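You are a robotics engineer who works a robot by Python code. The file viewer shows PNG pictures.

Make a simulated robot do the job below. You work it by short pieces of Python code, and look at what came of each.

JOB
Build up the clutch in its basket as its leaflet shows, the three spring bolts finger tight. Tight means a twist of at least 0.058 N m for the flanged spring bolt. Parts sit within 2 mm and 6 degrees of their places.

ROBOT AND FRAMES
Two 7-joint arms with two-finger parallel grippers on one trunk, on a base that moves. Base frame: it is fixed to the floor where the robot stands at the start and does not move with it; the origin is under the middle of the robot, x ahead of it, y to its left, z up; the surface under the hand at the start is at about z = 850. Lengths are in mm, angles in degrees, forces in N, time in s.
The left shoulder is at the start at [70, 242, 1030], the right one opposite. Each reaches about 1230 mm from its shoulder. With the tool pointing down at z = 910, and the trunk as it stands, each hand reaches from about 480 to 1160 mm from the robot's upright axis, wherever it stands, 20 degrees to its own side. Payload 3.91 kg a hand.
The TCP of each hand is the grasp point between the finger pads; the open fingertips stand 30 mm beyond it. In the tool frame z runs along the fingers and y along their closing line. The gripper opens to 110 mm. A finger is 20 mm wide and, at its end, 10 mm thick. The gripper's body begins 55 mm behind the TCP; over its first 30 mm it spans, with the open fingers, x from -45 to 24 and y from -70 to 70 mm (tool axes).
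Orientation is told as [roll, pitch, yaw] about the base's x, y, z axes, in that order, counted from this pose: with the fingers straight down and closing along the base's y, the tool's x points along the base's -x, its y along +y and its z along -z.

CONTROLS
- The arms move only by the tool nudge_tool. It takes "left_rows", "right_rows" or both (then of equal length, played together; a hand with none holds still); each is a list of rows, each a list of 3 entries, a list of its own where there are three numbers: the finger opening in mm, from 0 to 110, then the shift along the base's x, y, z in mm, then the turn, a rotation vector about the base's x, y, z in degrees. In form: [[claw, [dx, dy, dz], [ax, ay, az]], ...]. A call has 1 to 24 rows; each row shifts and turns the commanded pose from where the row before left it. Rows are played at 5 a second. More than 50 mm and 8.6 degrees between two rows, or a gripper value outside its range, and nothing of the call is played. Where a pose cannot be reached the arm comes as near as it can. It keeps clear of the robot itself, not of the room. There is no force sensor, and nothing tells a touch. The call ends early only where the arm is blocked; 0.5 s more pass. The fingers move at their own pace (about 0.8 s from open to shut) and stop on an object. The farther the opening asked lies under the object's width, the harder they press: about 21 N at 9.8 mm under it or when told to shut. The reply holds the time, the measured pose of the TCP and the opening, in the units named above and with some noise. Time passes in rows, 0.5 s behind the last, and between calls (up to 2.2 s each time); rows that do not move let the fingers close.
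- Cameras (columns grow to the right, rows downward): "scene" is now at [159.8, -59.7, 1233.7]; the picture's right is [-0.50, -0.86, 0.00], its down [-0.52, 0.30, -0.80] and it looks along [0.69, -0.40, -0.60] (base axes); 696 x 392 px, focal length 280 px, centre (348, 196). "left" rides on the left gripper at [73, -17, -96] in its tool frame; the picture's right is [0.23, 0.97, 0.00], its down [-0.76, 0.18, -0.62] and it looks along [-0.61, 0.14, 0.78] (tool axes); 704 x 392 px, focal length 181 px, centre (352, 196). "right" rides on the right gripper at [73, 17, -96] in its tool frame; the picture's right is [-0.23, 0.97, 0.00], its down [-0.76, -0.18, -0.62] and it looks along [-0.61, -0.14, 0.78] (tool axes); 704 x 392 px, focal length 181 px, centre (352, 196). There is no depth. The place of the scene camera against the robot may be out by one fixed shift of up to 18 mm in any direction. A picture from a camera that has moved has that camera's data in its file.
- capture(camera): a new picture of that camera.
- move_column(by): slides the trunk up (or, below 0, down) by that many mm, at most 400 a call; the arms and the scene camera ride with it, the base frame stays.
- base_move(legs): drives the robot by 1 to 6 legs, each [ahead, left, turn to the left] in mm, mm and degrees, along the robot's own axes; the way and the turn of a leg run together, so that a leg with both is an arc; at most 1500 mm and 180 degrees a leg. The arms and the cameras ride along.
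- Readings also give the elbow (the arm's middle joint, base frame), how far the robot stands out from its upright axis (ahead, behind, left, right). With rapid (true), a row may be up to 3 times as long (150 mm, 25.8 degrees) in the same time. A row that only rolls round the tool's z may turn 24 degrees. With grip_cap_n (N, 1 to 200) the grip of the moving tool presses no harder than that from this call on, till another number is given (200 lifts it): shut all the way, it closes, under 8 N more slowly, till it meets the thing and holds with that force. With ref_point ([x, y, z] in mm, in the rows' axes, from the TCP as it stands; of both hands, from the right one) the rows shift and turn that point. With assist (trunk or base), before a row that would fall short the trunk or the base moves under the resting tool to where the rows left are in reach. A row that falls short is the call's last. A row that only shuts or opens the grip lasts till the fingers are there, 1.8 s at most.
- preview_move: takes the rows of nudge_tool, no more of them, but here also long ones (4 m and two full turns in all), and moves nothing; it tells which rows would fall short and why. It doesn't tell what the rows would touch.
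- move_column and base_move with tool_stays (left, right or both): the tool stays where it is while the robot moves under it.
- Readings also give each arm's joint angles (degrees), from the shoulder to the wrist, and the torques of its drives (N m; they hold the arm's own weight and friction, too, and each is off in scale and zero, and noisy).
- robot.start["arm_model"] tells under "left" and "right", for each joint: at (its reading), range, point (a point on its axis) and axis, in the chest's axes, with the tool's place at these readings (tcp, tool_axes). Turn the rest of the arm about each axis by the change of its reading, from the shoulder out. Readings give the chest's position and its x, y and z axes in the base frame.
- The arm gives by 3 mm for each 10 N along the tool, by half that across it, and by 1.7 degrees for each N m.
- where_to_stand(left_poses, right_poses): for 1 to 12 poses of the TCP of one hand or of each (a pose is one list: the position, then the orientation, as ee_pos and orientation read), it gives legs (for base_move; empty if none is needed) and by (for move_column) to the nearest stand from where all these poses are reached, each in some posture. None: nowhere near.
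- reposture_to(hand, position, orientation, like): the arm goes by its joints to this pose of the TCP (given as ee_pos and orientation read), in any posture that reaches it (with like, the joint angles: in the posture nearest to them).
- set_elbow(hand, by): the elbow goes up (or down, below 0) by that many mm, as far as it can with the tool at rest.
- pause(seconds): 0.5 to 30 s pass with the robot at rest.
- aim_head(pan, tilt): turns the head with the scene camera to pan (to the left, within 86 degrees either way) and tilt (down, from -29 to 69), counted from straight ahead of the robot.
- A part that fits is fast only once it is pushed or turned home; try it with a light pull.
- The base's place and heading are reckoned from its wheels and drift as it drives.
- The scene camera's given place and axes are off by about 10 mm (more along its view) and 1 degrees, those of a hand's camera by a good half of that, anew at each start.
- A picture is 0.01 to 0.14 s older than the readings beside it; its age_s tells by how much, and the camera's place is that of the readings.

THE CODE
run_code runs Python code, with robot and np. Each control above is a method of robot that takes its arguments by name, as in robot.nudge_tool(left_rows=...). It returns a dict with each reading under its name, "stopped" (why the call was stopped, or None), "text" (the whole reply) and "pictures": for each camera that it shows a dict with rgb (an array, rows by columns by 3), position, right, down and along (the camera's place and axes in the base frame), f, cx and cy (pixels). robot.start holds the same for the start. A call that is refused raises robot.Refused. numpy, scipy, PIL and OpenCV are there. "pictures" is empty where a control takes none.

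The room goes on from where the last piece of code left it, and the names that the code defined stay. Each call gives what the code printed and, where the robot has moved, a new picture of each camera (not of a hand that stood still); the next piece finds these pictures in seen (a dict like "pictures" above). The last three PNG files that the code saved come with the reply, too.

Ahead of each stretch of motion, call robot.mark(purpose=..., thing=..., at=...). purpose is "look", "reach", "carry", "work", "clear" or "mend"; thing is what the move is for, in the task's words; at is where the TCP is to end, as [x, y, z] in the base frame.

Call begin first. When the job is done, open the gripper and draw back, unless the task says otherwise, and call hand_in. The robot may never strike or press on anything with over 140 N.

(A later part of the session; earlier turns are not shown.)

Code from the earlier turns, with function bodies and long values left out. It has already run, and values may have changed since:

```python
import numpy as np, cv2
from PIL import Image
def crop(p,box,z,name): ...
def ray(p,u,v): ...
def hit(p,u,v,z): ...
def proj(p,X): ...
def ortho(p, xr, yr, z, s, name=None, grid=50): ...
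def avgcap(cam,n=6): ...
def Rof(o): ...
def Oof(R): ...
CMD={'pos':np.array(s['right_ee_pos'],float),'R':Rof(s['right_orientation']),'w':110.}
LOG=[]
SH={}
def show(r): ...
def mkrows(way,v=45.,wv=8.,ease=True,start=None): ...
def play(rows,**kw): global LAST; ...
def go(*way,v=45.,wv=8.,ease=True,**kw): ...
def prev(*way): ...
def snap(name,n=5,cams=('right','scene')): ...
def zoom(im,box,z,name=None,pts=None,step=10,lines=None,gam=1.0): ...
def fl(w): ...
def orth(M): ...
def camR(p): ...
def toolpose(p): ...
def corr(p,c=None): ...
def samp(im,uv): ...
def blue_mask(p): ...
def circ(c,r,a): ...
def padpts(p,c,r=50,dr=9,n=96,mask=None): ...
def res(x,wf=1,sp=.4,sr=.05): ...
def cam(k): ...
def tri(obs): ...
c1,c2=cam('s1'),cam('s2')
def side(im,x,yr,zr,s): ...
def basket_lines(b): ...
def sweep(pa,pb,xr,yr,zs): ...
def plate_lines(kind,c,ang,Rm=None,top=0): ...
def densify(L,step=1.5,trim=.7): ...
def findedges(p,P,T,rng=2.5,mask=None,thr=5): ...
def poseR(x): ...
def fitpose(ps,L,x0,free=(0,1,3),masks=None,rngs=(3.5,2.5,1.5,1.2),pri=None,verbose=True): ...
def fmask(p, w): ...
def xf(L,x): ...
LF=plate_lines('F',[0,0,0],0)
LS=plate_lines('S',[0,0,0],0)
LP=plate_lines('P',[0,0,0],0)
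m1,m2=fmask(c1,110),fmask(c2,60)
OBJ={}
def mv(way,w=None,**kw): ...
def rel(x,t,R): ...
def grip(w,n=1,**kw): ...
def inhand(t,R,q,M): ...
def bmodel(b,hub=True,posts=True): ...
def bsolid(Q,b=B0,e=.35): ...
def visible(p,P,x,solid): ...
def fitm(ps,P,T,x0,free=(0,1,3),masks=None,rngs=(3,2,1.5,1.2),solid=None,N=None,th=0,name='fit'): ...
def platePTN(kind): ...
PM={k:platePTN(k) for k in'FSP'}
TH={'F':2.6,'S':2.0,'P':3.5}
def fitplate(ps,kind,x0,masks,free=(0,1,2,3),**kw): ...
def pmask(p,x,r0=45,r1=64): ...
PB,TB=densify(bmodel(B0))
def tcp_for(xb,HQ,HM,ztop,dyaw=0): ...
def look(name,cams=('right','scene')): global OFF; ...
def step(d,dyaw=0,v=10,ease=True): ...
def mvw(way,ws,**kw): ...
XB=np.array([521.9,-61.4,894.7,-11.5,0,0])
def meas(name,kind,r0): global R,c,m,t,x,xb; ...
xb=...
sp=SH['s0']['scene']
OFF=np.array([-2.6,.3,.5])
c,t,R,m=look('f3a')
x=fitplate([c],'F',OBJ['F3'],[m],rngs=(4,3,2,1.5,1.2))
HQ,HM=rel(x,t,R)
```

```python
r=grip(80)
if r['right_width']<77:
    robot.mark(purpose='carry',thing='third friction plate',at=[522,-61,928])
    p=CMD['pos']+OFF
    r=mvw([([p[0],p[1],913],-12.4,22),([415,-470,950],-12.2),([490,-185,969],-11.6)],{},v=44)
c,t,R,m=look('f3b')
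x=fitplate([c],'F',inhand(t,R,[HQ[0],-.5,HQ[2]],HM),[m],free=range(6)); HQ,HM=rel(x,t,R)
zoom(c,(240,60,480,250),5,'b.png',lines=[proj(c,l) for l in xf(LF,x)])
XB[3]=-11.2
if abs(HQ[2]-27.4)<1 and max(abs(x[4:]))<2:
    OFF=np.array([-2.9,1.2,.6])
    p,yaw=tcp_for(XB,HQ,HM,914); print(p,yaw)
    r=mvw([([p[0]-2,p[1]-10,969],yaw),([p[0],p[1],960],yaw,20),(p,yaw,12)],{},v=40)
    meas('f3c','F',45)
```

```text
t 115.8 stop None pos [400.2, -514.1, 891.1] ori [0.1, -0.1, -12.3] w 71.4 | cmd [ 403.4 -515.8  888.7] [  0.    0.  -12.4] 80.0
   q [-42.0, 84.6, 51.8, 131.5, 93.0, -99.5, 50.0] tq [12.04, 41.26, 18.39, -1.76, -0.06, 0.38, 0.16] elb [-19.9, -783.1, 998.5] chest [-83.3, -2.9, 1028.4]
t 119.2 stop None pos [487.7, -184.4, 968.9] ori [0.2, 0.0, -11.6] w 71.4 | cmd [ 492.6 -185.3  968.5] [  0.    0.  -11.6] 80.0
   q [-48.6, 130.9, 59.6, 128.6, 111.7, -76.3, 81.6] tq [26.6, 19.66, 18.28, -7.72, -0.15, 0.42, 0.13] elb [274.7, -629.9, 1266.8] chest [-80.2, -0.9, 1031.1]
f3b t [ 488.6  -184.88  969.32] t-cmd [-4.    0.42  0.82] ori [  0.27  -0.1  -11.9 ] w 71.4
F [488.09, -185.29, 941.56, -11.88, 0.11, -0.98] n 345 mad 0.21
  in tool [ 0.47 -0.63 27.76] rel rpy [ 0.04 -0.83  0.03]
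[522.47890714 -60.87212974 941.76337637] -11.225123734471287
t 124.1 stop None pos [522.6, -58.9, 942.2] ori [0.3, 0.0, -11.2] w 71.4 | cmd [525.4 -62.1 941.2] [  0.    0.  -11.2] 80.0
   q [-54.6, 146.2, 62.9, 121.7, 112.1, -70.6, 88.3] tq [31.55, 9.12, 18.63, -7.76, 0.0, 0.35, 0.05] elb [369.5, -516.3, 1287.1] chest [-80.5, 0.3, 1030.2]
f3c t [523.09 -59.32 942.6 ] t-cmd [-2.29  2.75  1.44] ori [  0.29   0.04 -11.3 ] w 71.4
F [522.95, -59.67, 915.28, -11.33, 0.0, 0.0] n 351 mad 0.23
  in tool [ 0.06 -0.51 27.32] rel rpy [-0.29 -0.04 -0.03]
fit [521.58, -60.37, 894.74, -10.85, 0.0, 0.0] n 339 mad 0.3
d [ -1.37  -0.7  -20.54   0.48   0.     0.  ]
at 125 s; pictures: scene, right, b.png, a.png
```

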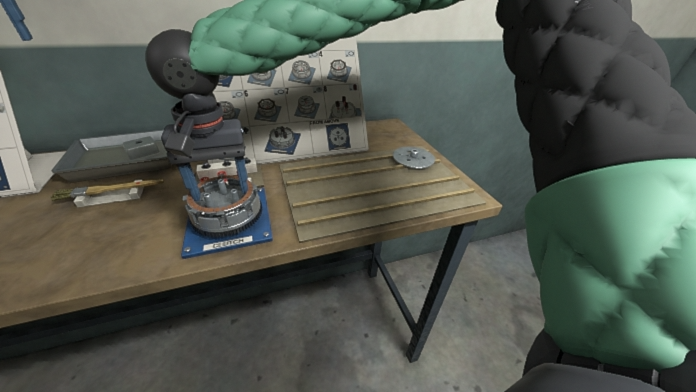

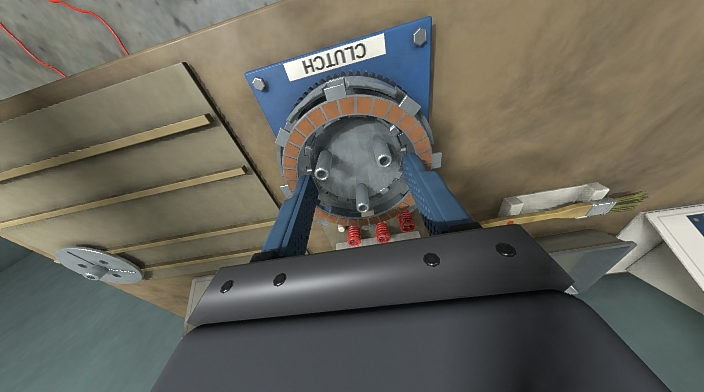

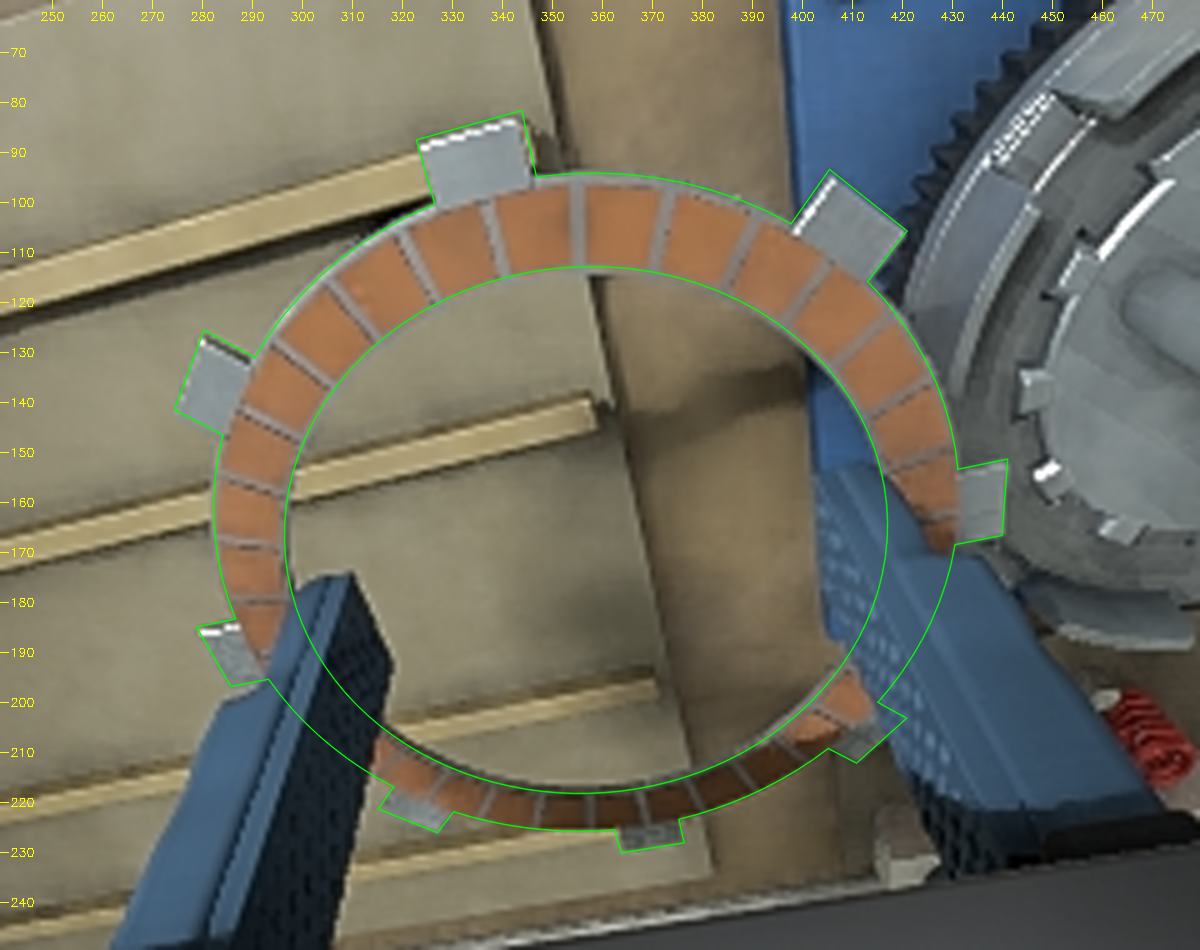

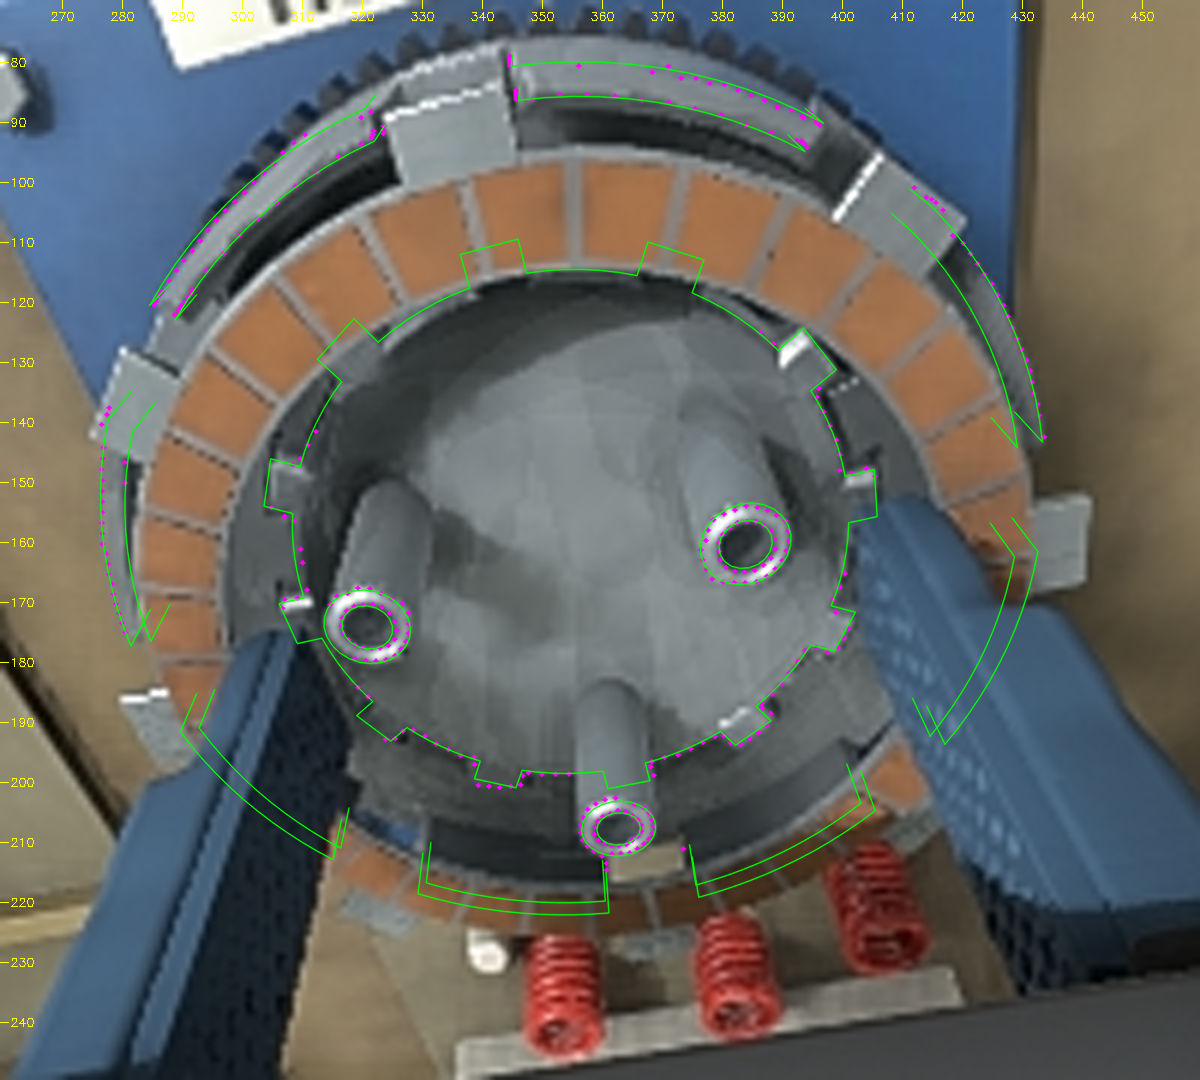

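```python
p=CMD['pos'].copy(); o=Oof(CMD['R'])
r=go((p+[-1.3,-.7,-2],o,None,2.6),(p+[-1.3,-.7,-13.3],o,None,4),ease=False)
meas('f3d','F',45)
q,M=rel(x,t,R); hb,_=rel(xb,t,R)
x6=fitplate([c],'F',x,[m],free=range(6))
if abs(q[2]-HQ[2])<1 and np.hypot(*(xb-x)[:2])<1.5 and max(abs(x6[4:]))<1.6:
    robot.mark(purpose='clear',thing='third friction plate',at=[522,-61,968])
    grip(65); step([0,0,39],0,v=20)
    c,t,R,m=look('f3e')
    xb=fitm([c],PB,TB,XB,free=(0,1,2,3),masks=[m],solid=bsolid)
    xx=fitplate([c],'F',[*xb[:2],xb[2]-.3,xb[3]],[m],free=range(6),solid=lambda Q:bsolid(Q+[0,0,-.3]))
    zoom(c,(260,50,460,220),6,'b.png',lines=[proj(c,l) for l in xf(LF,xx)])
```

```text
t 128.6 stop None pos [522.2, -61.5, 929.0] ori [0.4, 0.0, -11.6] w 71.4 | cmd [524.1 -62.8 927.9] [  0.    0.  -11.2] 80.0
   q [-55.0, 146.1, 62.0, 122.2, 111.1, -69.4, 88.9] tq [31.8, 7.79, 16.86, -6.03, 0.32, -0.67, 0.03] elb [372.8, -517.5, 1284.9] chest [-80.1, 0.7, 1030.1]
f3d t [522.04 -61.46 928.79] t-cmd [-2.04  1.31  0.93] ori [  0.45  -0.05 -11.54] w 71.4
F [522.13, -61.6, 901.6, -11.01, 0.0, 0.0] n 348 mad 0.24
  in tool [-0.1  -0.33 27.2 ] rel rpy [-0.45  0.05  0.53]
fit [521.81, -60.98, 894.52, -10.48, 0.0, 0.0] n 422 mad 0.3
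d [-0.31  0.61 -7.08  0.54  0.    0.  ]
  in tool [-0.1  -0.33 27.2 ] rel rpy [-0.45  0.05  0.53]
  in tool [ 0.34  0.15 34.28] rel rpy [-0.45  0.06  1.07]
F [522.11, -61.6, 901.83, -10.77, 0.16, 0.34] n 344 mad 0.2
t 130.7 stop None pos [520.5, -62.4, 928.4] ori [0.0, 0.0, -11.0] w 65.5 | cmd [524.1 -62.8 927.9] [  0.    0.  -11.2] 65.0
   q [-55.1, 146.3, 61.9, 122.2, 111.2, -69.8, 88.4] tq [30.78, 8.78, 19.56, -6.87, -0.17, 0.36, 0.22] elb [370.5, -516.3, 1283.9] chest [-80.5, 0.3, 1030.2]
t 131.6 stop None pos [520.8, -62.6, 966.6] ori [0.0, 0.0, -11.0] w 65.5 | cmd [524.1 -62.8 966.9] [  0.    0.  -11.2] 65.0
   q [-52.8, 145.7, 63.7, 121.3, 114.5, -72.4, 87.0] tq [31.47, 10.57, 18.08, -8.52, -0.18, 0.36, 0.05] elb [357.4, -519.7, 1299.2] chest [-81.0, 0.9, 1028.6]
f3e t [520.79 -62.35 966.73] t-cmd [-3.29  0.43 -0.13] ori [  0.08   0.09 -11.03] w 65.5
fit [522.7, -61.01, 894.94, -10.71, 0.0, 0.0] n 599 mad 0.31
F [523.38, -61.47, 894.62, -10.93, -0.69, 0.12] n 366 mad 0.27
at 132 s; pictures: scene, right, a.png, b.png
```

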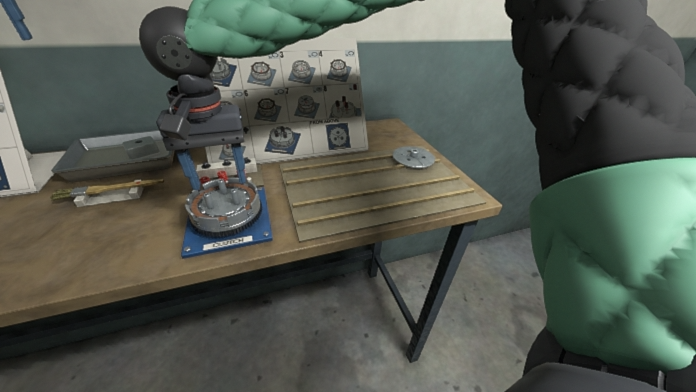

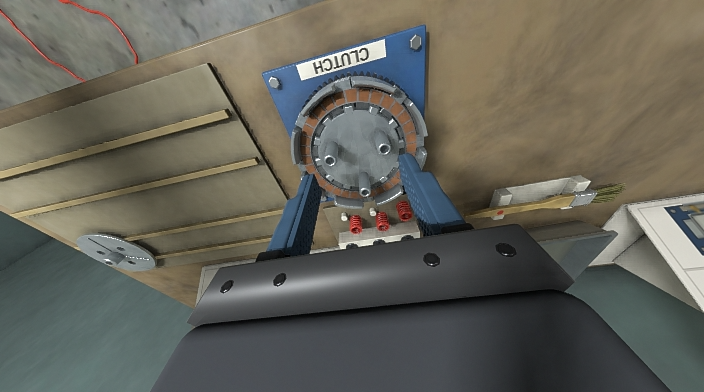

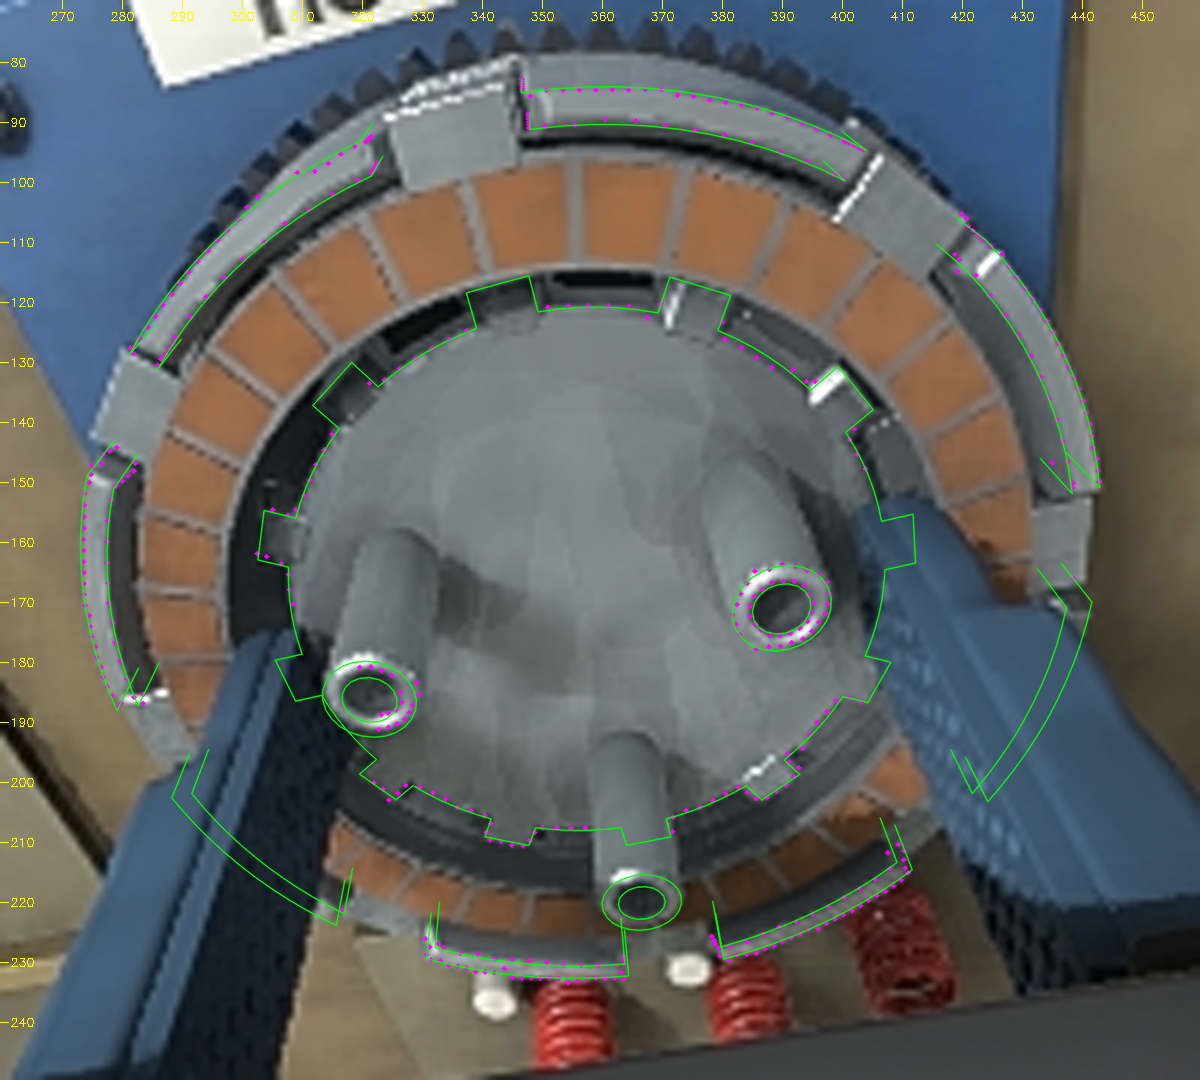

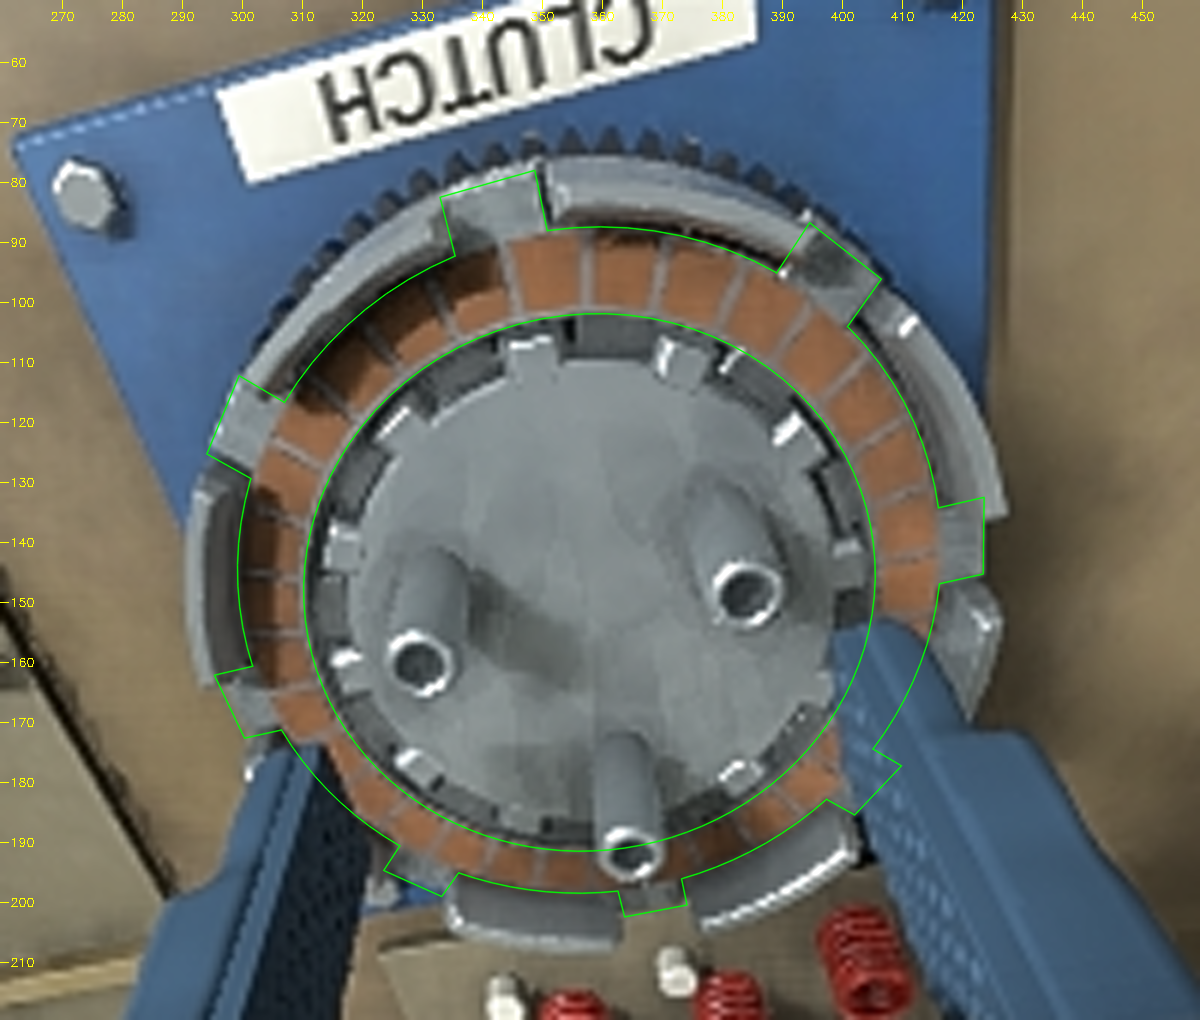

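```python
def CM(k): return corr(SH[k]['rc']) if 'rc' in SH[k] else cam(k)
cf=CM('f2a')
xp=fitplate([cf],'P',OBJ['P'],[fmask(cf,61)],free=(0,1,2,3))
xp1=fitplate([c1],'P',OBJ['P'],[m1],free=(0,1,2,3))
def cyl(c,r,z0,z1): a=np.linspace(0,2*np.pi,40); return [circ([c[0],c[1],z0],r,a),circ([c[0],c[1],z1],r,a)]
ims=[]
for cc,xx,box in[(cf,xp,(110,150,230,230)),(c1,xp1,(265,125,325,180))]:
    zoom(cc,box,11 if cc is cf else 16,'a.png' if cc is cf else 'b.png',lines=[proj(cc,l) for l in xf(LP,xx)+cyl(xx,9,xx[2],xx[2]+18)])
cs=CM('s2a')
zoom(cs,(490,100,704,240),6,'c.png',gam=.7)
```

```text
P [537.61, -544.62, 863.7, -11.38, 0.0, 0.0] n 253 mad 0.22
P [540.06, -545.36, 860.58, -11.82, 0.0, 0.0] n 248 mad 0.16
at 132 s; pictures: a.png, b.png, c.png
```

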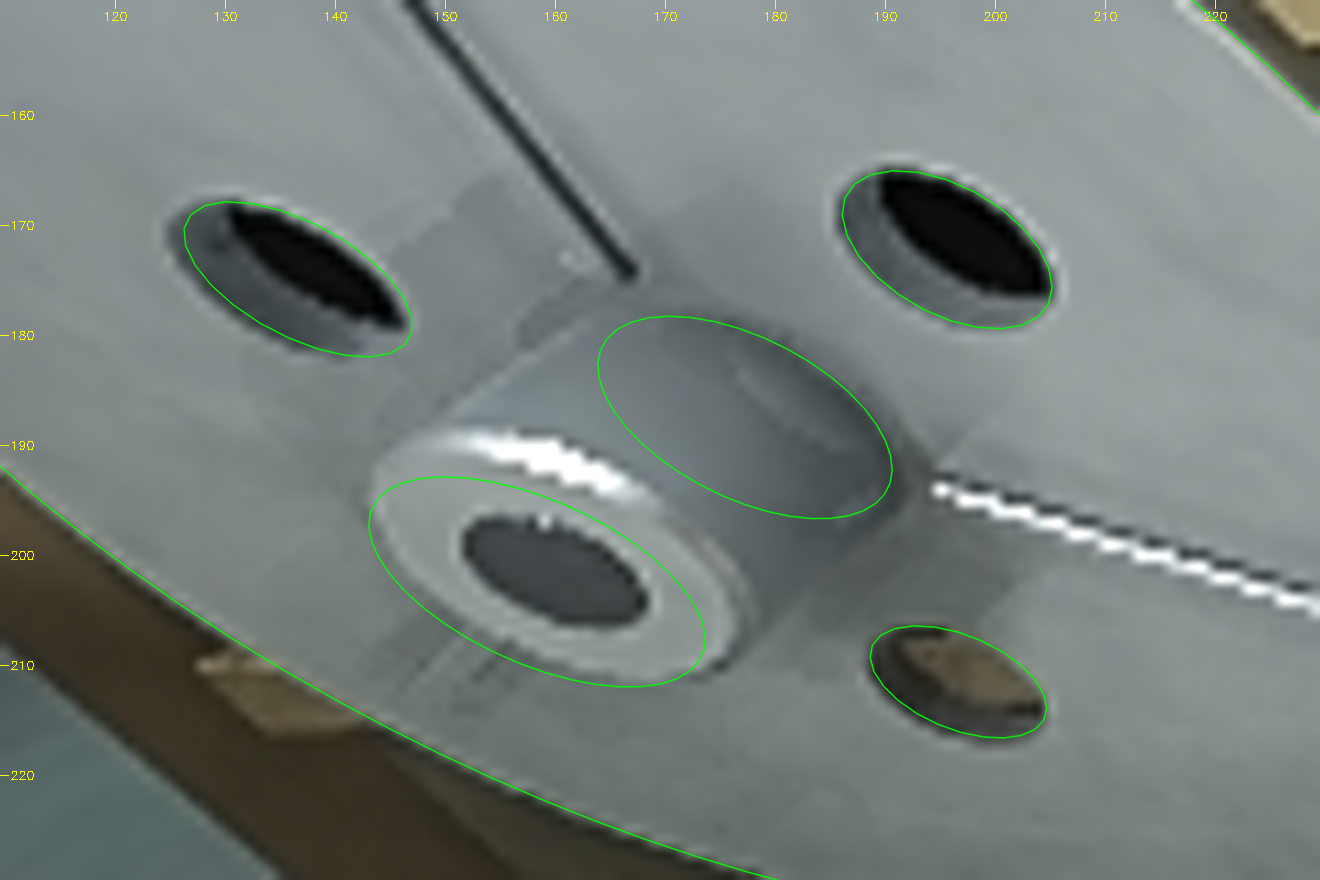

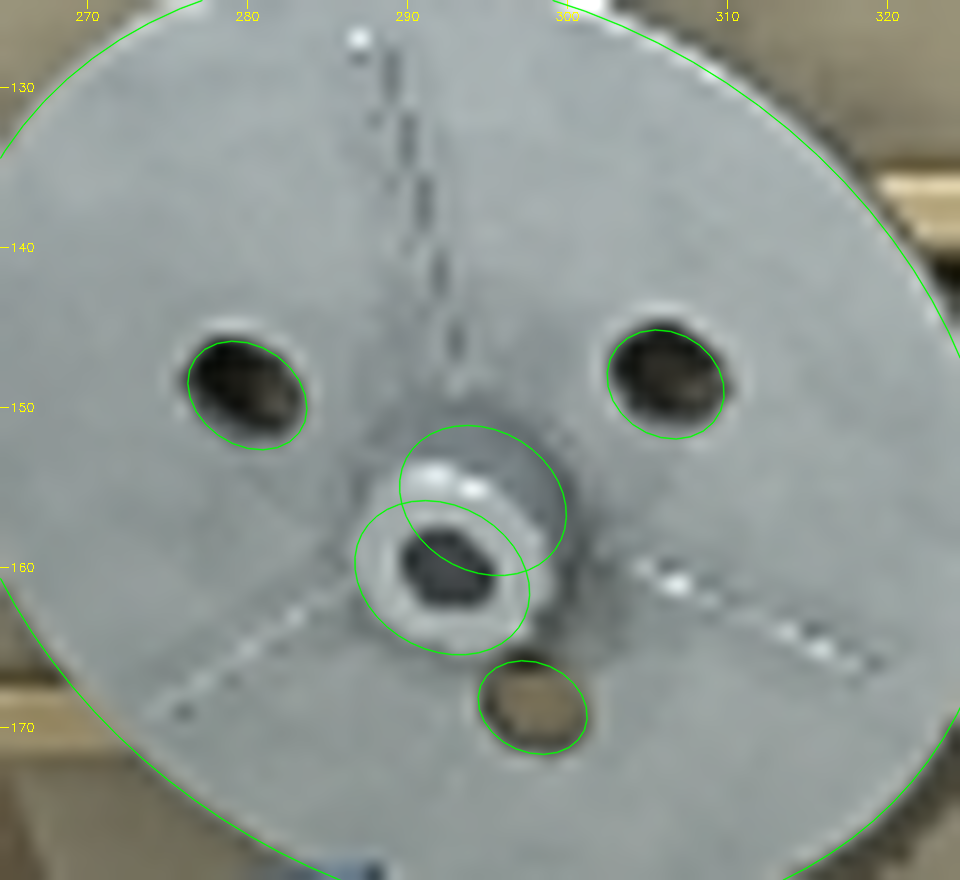

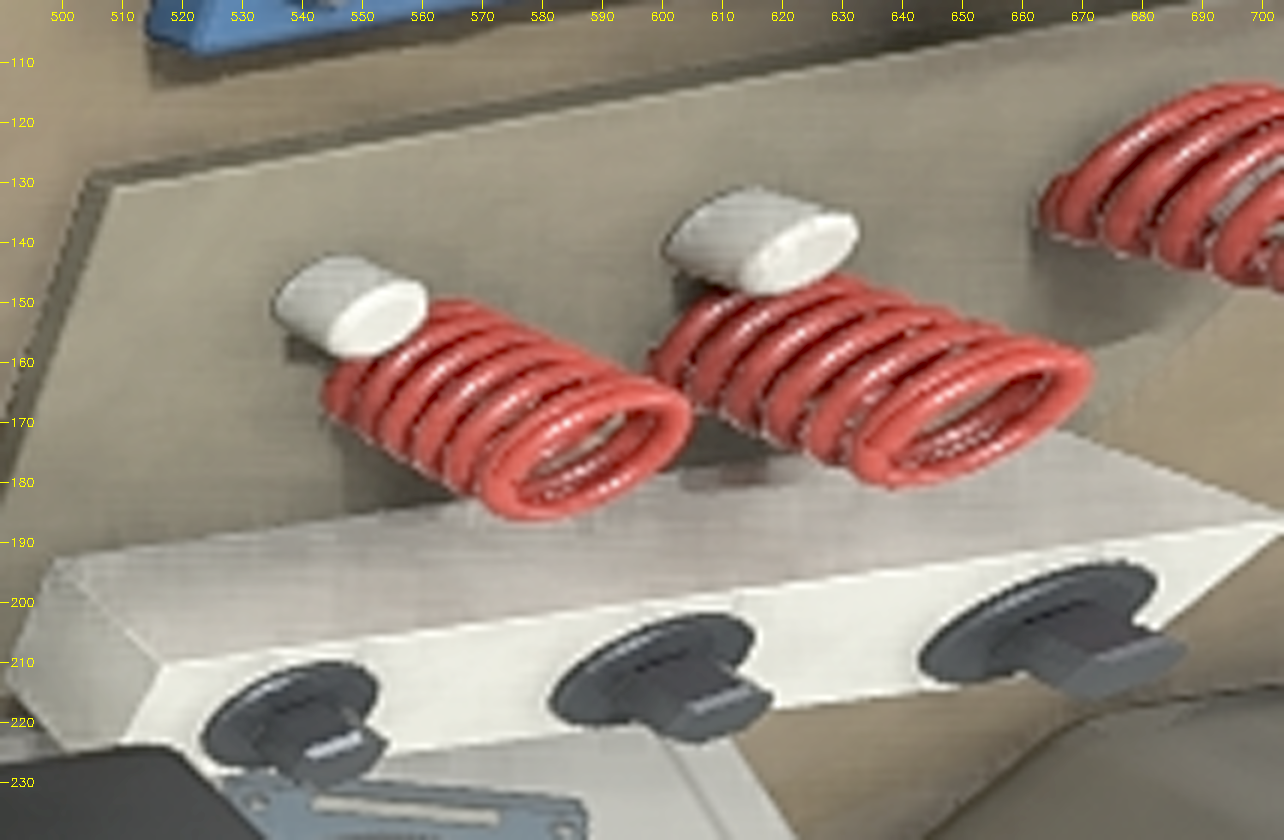

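```python
OFF=np.array([-3.3,1.0,1.0])
robot.mark(purpose='reach',thing='pressure plate',at=[541.5,-544.5,900])
r=mvw([([525,-170,968],-11.4),([540,-528,950],-11.4),([541.5,-544.7,925],-11.4,25),([541.5,-544.7,900.5],-11.4,14)],{3:36})
c,t,R,m=look('pa')
def plate_lines_P(ro=56.9,rh=6.5):
    tt=np.linspace(0,2*np.pi,97); L=[circ([0,0,0],ro,tt)]
    for i in range(3):
        a=np.radians(120*i); L.append(circ([26*np.cos(a),26*np.sin(a),0],rh,tt[::4]))
    return L
LP=plate_lines_P(); P_,T_=densify(LP); N_=np.stack([T_[:,1],-T_[:,0],0*T_[:,0]],1); N_[np.hypot(P_[:,0],P_[:,1])<50]=0; PM['P']=(P_,T_,N_); TH['P']=3.0
ksolid=lambda Q:(np.hypot(Q[...,0],Q[...,1])<10.5)&(Q[...,2]>0)&(Q[...,2]<18)
x=fitplate([c],'P',[537.8,-544.3,864,-11.5],[m],rngs=(4,3,2,1.5,1.2),solid=ksolid); HQ,HM=rel(x,t,R)
zoom(c,(240,60,480,250),5,'a.png',lines=[proj(c,l) for l in xf(LP,x)+cyl(x,10,x[2],x[2]+16)])
```

```text
t 135.6 stop None pos [543.1, -544.2, 900.3] ori [0.3, 0.1, -11.5] w 36.4 | cmd [ 544.8 -545.7  899.5] [  0.    0.  -11.4] 36.0
   q [-41.3, 101.6, 43.3, 113.5, 98.3, -87.4, 42.5] tq [20.18, 42.42, 22.89, -3.59, -0.06, 0.28, 0.16] elb [87.4, -766.7, 1111.8] chest [-80.9, -2.6, 1027.6]
pa t [ 542.97 -544.35  899.83] t-cmd [-1.83  1.35  0.33] ori [  0.12   0.08 -11.51] w 36.4
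P [539.05, -544.37, 861.63, -11.36, 0.0, 0.0] n 214 mad 0.17
  in tool [ 3.78 -0.88 38.21] rel rpy [-0.12 -0.08  0.15]
at 136 s; pictures: scene, right, a.png
```

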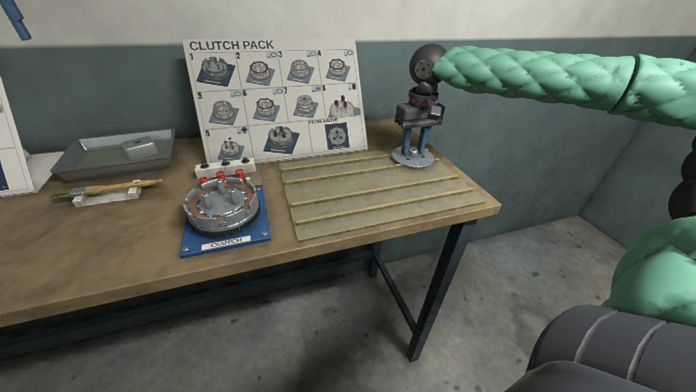

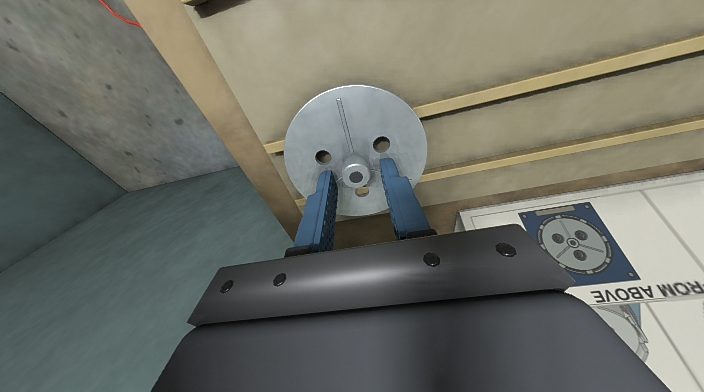

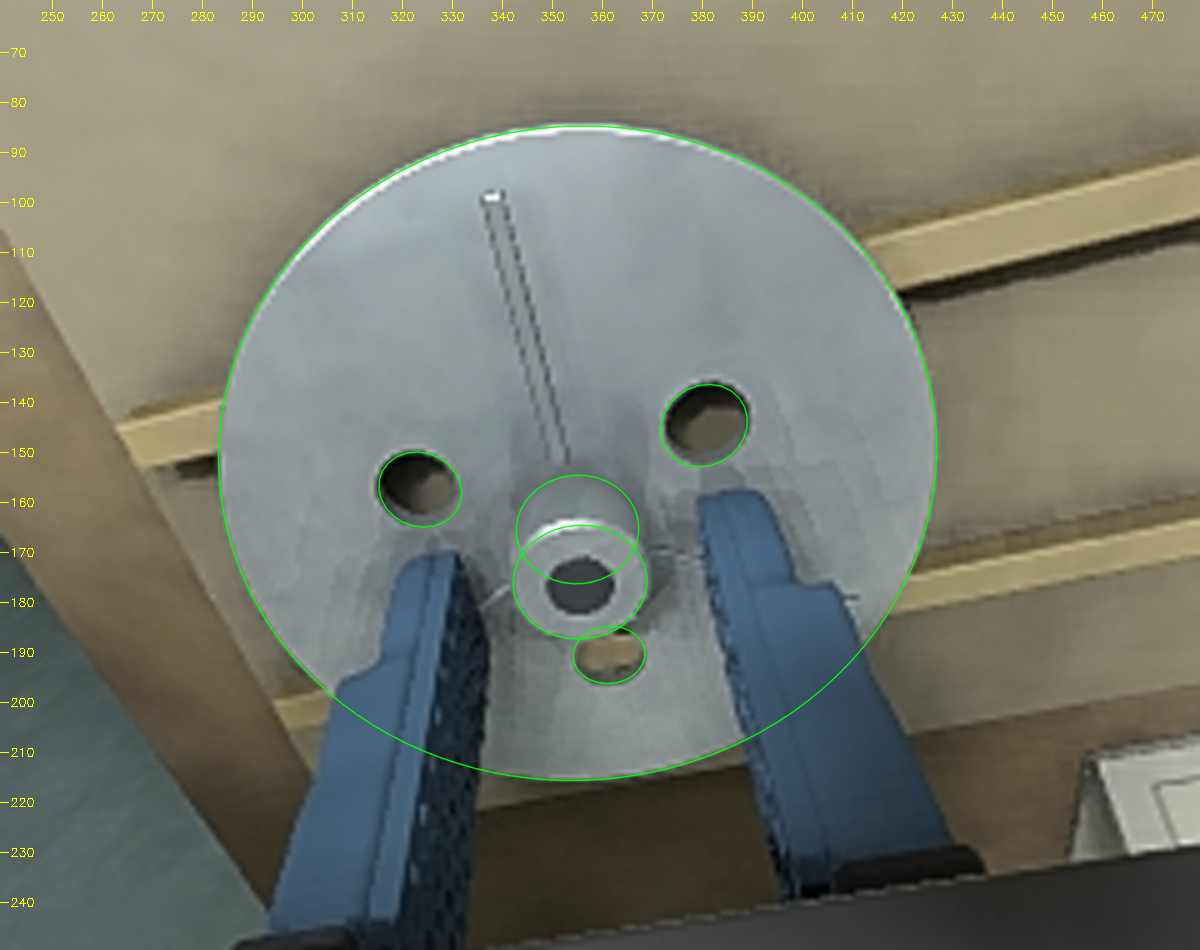

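```python
def setP(ro,rh):
    global LP
    LP=plate_lines_P(ro,rh); P_,T_=densify(LP); N_=np.stack([T_[:,1],-T_[:,0],0*T_[:,0]],1); N_[np.hypot(P_[:,0],P_[:,1])<50]=0; PM['P']=(P_,T_,N_)
for ro in(55.5,56,56.5):
    setP(ro,6.5); x=fitplate([c],'P',x,[m],solid=ksolid); print(ro,fitm.cost); rel(x,t,R)
setP(56,6.5); x=fitplate([c],'P',x,[m],solid=ksolid); HQ,HM=rel(x,t,R)
r=grip(8)
if 15<r['right_width']<22:
    robot.mark(purpose='carry',thing='pressure plate',at=[526,-62,934])
    p=CMD['pos']+OFF
    r=mvw([([p[0],p[1],925],-11.4,22),([540,-500,962],-11.3),([528,-190,980],-11.0)],{},v=44)
c,t,R,m=look('pb')
x=fitplate([c],'P',inhand(t,R,[HQ[0],-.5,HQ[2]],HM),[m],free=range(6),solid=ksolid); rel(x,t,R)
x=fitplate([c],'P',inhand(t,R,[HQ[0],-.5,HQ[2]],HM),[m],solid=ksolid); HQ,HM=rel(x,t,R)
zoom(c,(240,60,480,250),5,'a.png',lines=[proj(c,l) for l in xf(LP,x)+cyl(x,10,x[2],x[2]+16)])
```

```text
P [537.43, -543.73, 864.74, -11.37, 0.0, 0.0] n 215 mad 0.17
55.5 0.14829004620556518
  in tool [ 5.51 -0.57 35.1 ] rel rpy [-0.12 -0.08  0.14]
P [538.01, -543.95, 863.64, -11.36, 0.0, 0.0] n 215 mad 0.14
56 0.13671785607469727
  in tool [ 4.9  -0.67 36.2 ] rel rpy [-0.12 -0.08  0.15]
P [538.59, -544.18, 862.53, -11.35, 0.0, 0.0] n 215 mad 0.16
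56.5 0.18788270488953307
  in tool [ 4.28 -0.79 37.3 ] rel rpy [-0.12 -0.08  0.16]
P [538.01, -543.95, 863.64, -11.36, 0.0, 0.0] n 215 mad 0.14
  in tool [ 4.9  -0.67 36.2 ] rel rpy [-0.12 -0.08  0.15]
t 136.2 stop None pos [542.4, -543.0, 899.0] ori [0.0, -0.3, -11.4] w 20.0 | cmd [ 544.8 -545.7  899.5] [  0.    0.  -11.4] 8.0
   q [-41.3, 101.5, 43.2, 113.7, 97.9, -87.2, 42.6] tq [19.44, 42.26, 23.0, -2.82, -0.09, 0.5, 0.26] elb [85.9, -770.9, 1109.9] chest [-81.0, -2.7, 1027.6]
t 139.6 stop None pos [530.9, -190.4, 980.3] ori [0.1, -0.1, -11.2] w 8.7 | cmd [ 531.3 -191.   979. ] [  0.   0. -11.] 8.0
   q [-46.7, 133.3, 56.5, 123.2, 113.8, -75.5, 75.8] tq [27.31, 18.9, 18.21, -8.63, -0.05, 0.38, 0.03] elb [276.0, -614.7, 1285.5] chest [-80.4, -1.2, 1029.7]
pb t [ 530.44 -189.99  980.83] t-cmd [-0.86  1.01  1.83] ori [ 1.500e-01 -1.000e-02 -1.117e+01] w 8.7
P [526.87, -189.08, 944.54, -13.85, -1.15, -1.13] n 44 mad 0.31
  in tool [ 3.69  0.1  36.3 ] rel rpy [-0.99 -1.37 -2.66]
P [526.88, -189.34, 945.2, -14.41, 0.0, 0.0] n 47 mad 0.45
  in tool [ 3.63 -0.15 35.63] rel rpy [-0.15  0.   -3.24]
at 140 s; pictures: scene, right, a.png
```

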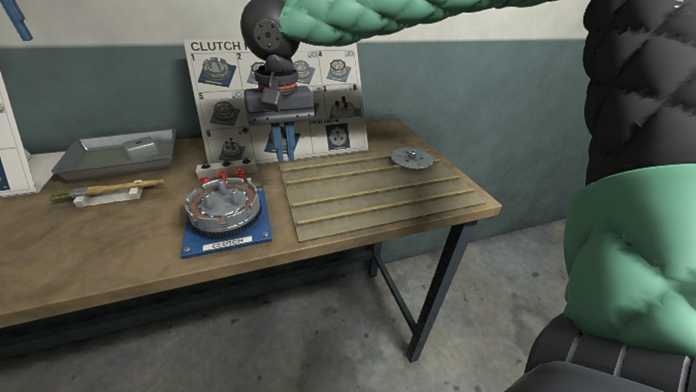

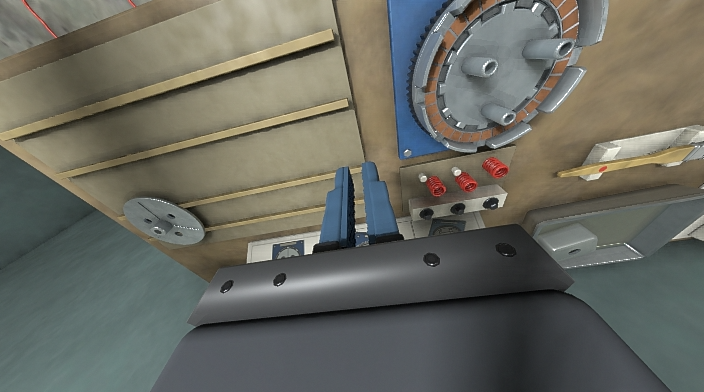

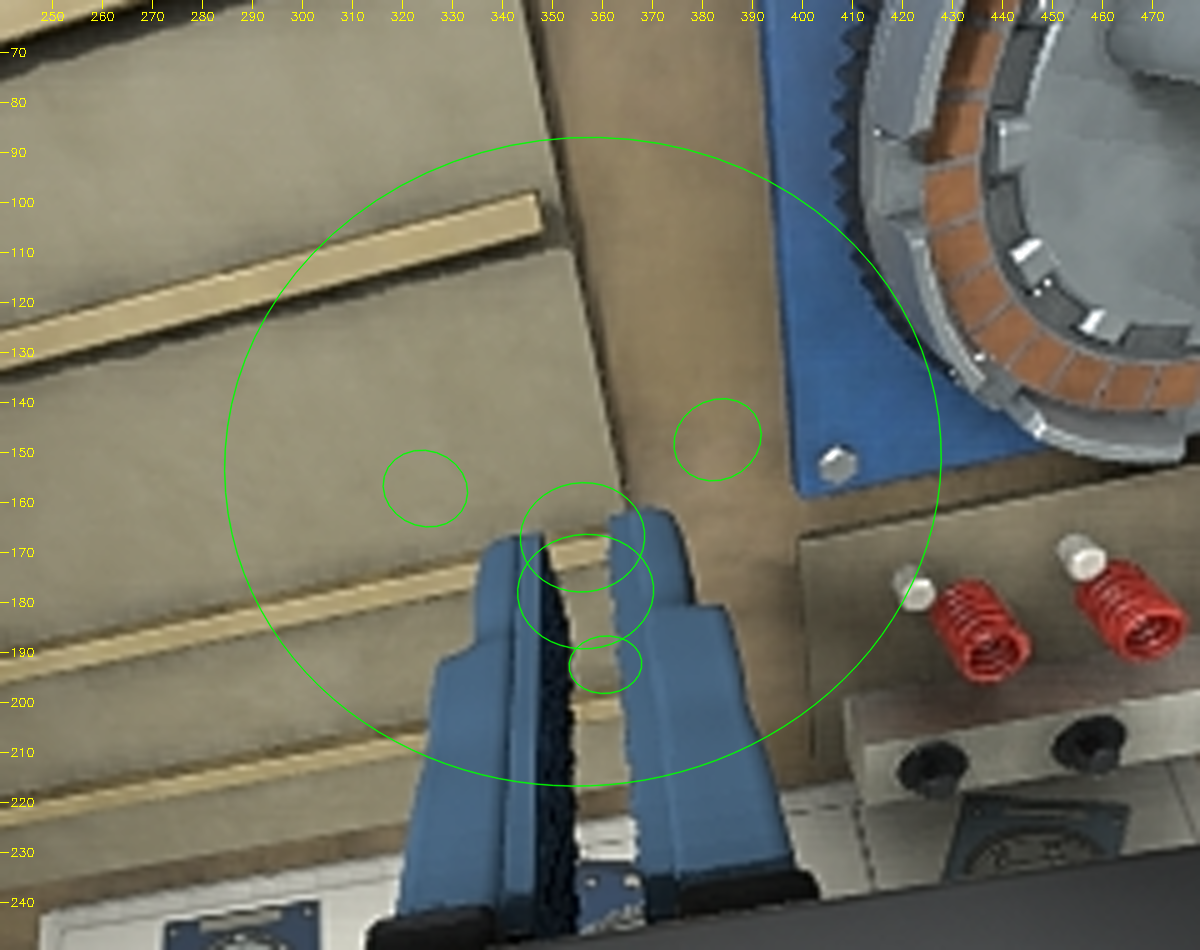

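```python
xq=fitplate([c],'P',[538,-544,863.6,-11.4],[m],free=(0,1,3),rngs=(6,5,4,3,2,1.5),solid=ksolid)
zoom(c,(110,185,220,255),11,'a.png',lines=[proj(c,l) for l in xf(LP,xq)+cyl(xq,10,xq[2],xq[2]+16)])
A=SH['f3e']['scene']; Bs=SH['pb']['scene']
Image.fromarray(np.hstack([zoom(A,(380,135,445,180),10),zoom(Bs,(380,135,445,180),10)])).save('b.png')
zoom(SH['pa']['scene'],(380,110,445,180),14,'c.png')
for l in LOG[-3:]: print(l['text'][:1500]);print()
```

```text
P [536.25, -538.32, 863.6, -10.77, 0.0, 0.0] n 263 mad 0.26
clock: 135.6
left_ee_pos: [790.4, 213.7, 1165.4]
left_orientation: [0.1, 0.2, -0.1]
left_width: 110.2
left_joint angles: [104.0, 33.7, -75.1, 75.9, -83.8, 114.3, -135.0]
left_joint torques: [50.29, -4.08, 15.95, -0.13, 0.31, 0.22, -0.79]
left_elbow: [436.0, 512.8, 1151.7]
right_ee_pos: [543.1, -544.2, 900.3]
right_orientation: [0.3, 0.1, -11.5]
right_width: 36.4
right_joint angles: [-41.3, 101.6, 43.3, 113.5, 98.3, -87.4, 42.5]
right_joint torques: [20.18, 42.42, 22.89, -3.59, -0.06, 0.28, 0.16]
right_elbow: [87.4, -766.7, 1111.8]
right joints allow a turn about the tool's z of: [130.0, -210.0]
trunk travel left (down, up): [-475.0, 465.0]
robot x, y, heading: [-93.4, 0.8, -0.1]
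stands out: [947.0, 270.0, 604.0, 859.0]
chest position: [-80.9, -2.6, 1027.6]
chest axes: [[1.0, -0.0022, -0.0089], [0.0022, 1.0, 0.0023], [0.0089, -0.0024, 1.0]]
head pan, tilt: [-30.1, 36.3]

clock: 136.2
left_ee_pos: [790.3, 213.5, 1165.5]
left_orientation: [0.2, 0.2, -0.1]
left_width: 110.2
left_joint angles: [104.0, 33.7, -75.1, 75.9, -83.8, 114.3, -134.9]
left_joint torques: [50.29, -2.71, 16.45, -1.06, 0.32, -0.12, -0.61]
left_elbow: [436.0, 512.8, 1151.7]
right_ee_pos: [542.4, -543.0, 899.0]
right_orientation: [0.0, -0.3, -11.4]
right_width: 20.0
right_joint angles: [-41.3, 101.5, 43.2, 113.7, 97.9, -87.2, 42.6]
right_joint torques: [19.44, 42.26, 23.0, -2.82, -0.09, 0.5, 0.26]
right_elbow: [85.9, -770.9, 1109.9]
right joints allow a turn about the tool's z of: [130.0, -210.0]
trunk travel left (down, up): [-475.0, 465.0]
robot x, y, heading: [-93.4, 0.8, -0.1]
stands out: [947.0, 270.0, 603.0, 859.0]
chest position: [-81.0, -2.7, 1027.6]
chest axes: [[1.0, -0.0022, -0.0089], [0.0022, 1.0, 0.0024], [0.0089, -0.0025, 1.0]]
head pan, tilt: [-30.1, 36.3]

clock: 139.6
left_ee_pos: [790.3, 212.7, 1164.6]
left_orientation: [0.1, 0.2, -0.1]
left_width: 110.2
left_joint angles: [104.0, 33.7, -75.2, 76.2, -83.8, 114.3, -134.7]
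left_joint torques: [49.57, -5.26, 14.74, -0.26, 0.33, 0.19, -0.74]
left_elbow: [435.8, 508.7, 1154.2]
right_ee_pos: [530.9, -190.4, 980.3]
right_orientation: [0.1, -0.1, -11.2]
right_width: 8.7
right_joint angles: [-46.7, 133.3, 56.5, 123.2, 113.8, -75.5, 75.8]
right_joint torques: [27.31, 18.9, 18.21, -8.63, -0.05, 0.38, 0.03]
right_elbow: [276.0, -614.7, 1285.5]
right joints allow a turn about the tool's z of: [100.0, -250.0]
trunk travel left (down, up): [-475.0, 465.0]
robot x, y, heading: [-93.4, 0.9, -0.1]
stands out: [947.0, 270.0, 606.0, 710.0]
chest position: [-80.4, -1.2, 1029.7]
chest axes: [[0.9999, -0.0021, -0.0099], [0.0021, 1.0, 0.0005], [0.0099, -0.0005, 1.0]]
head pan, tilt: [-30.1, 36.3]
at 140 s; pictures: a.png, b.png, c.png
```

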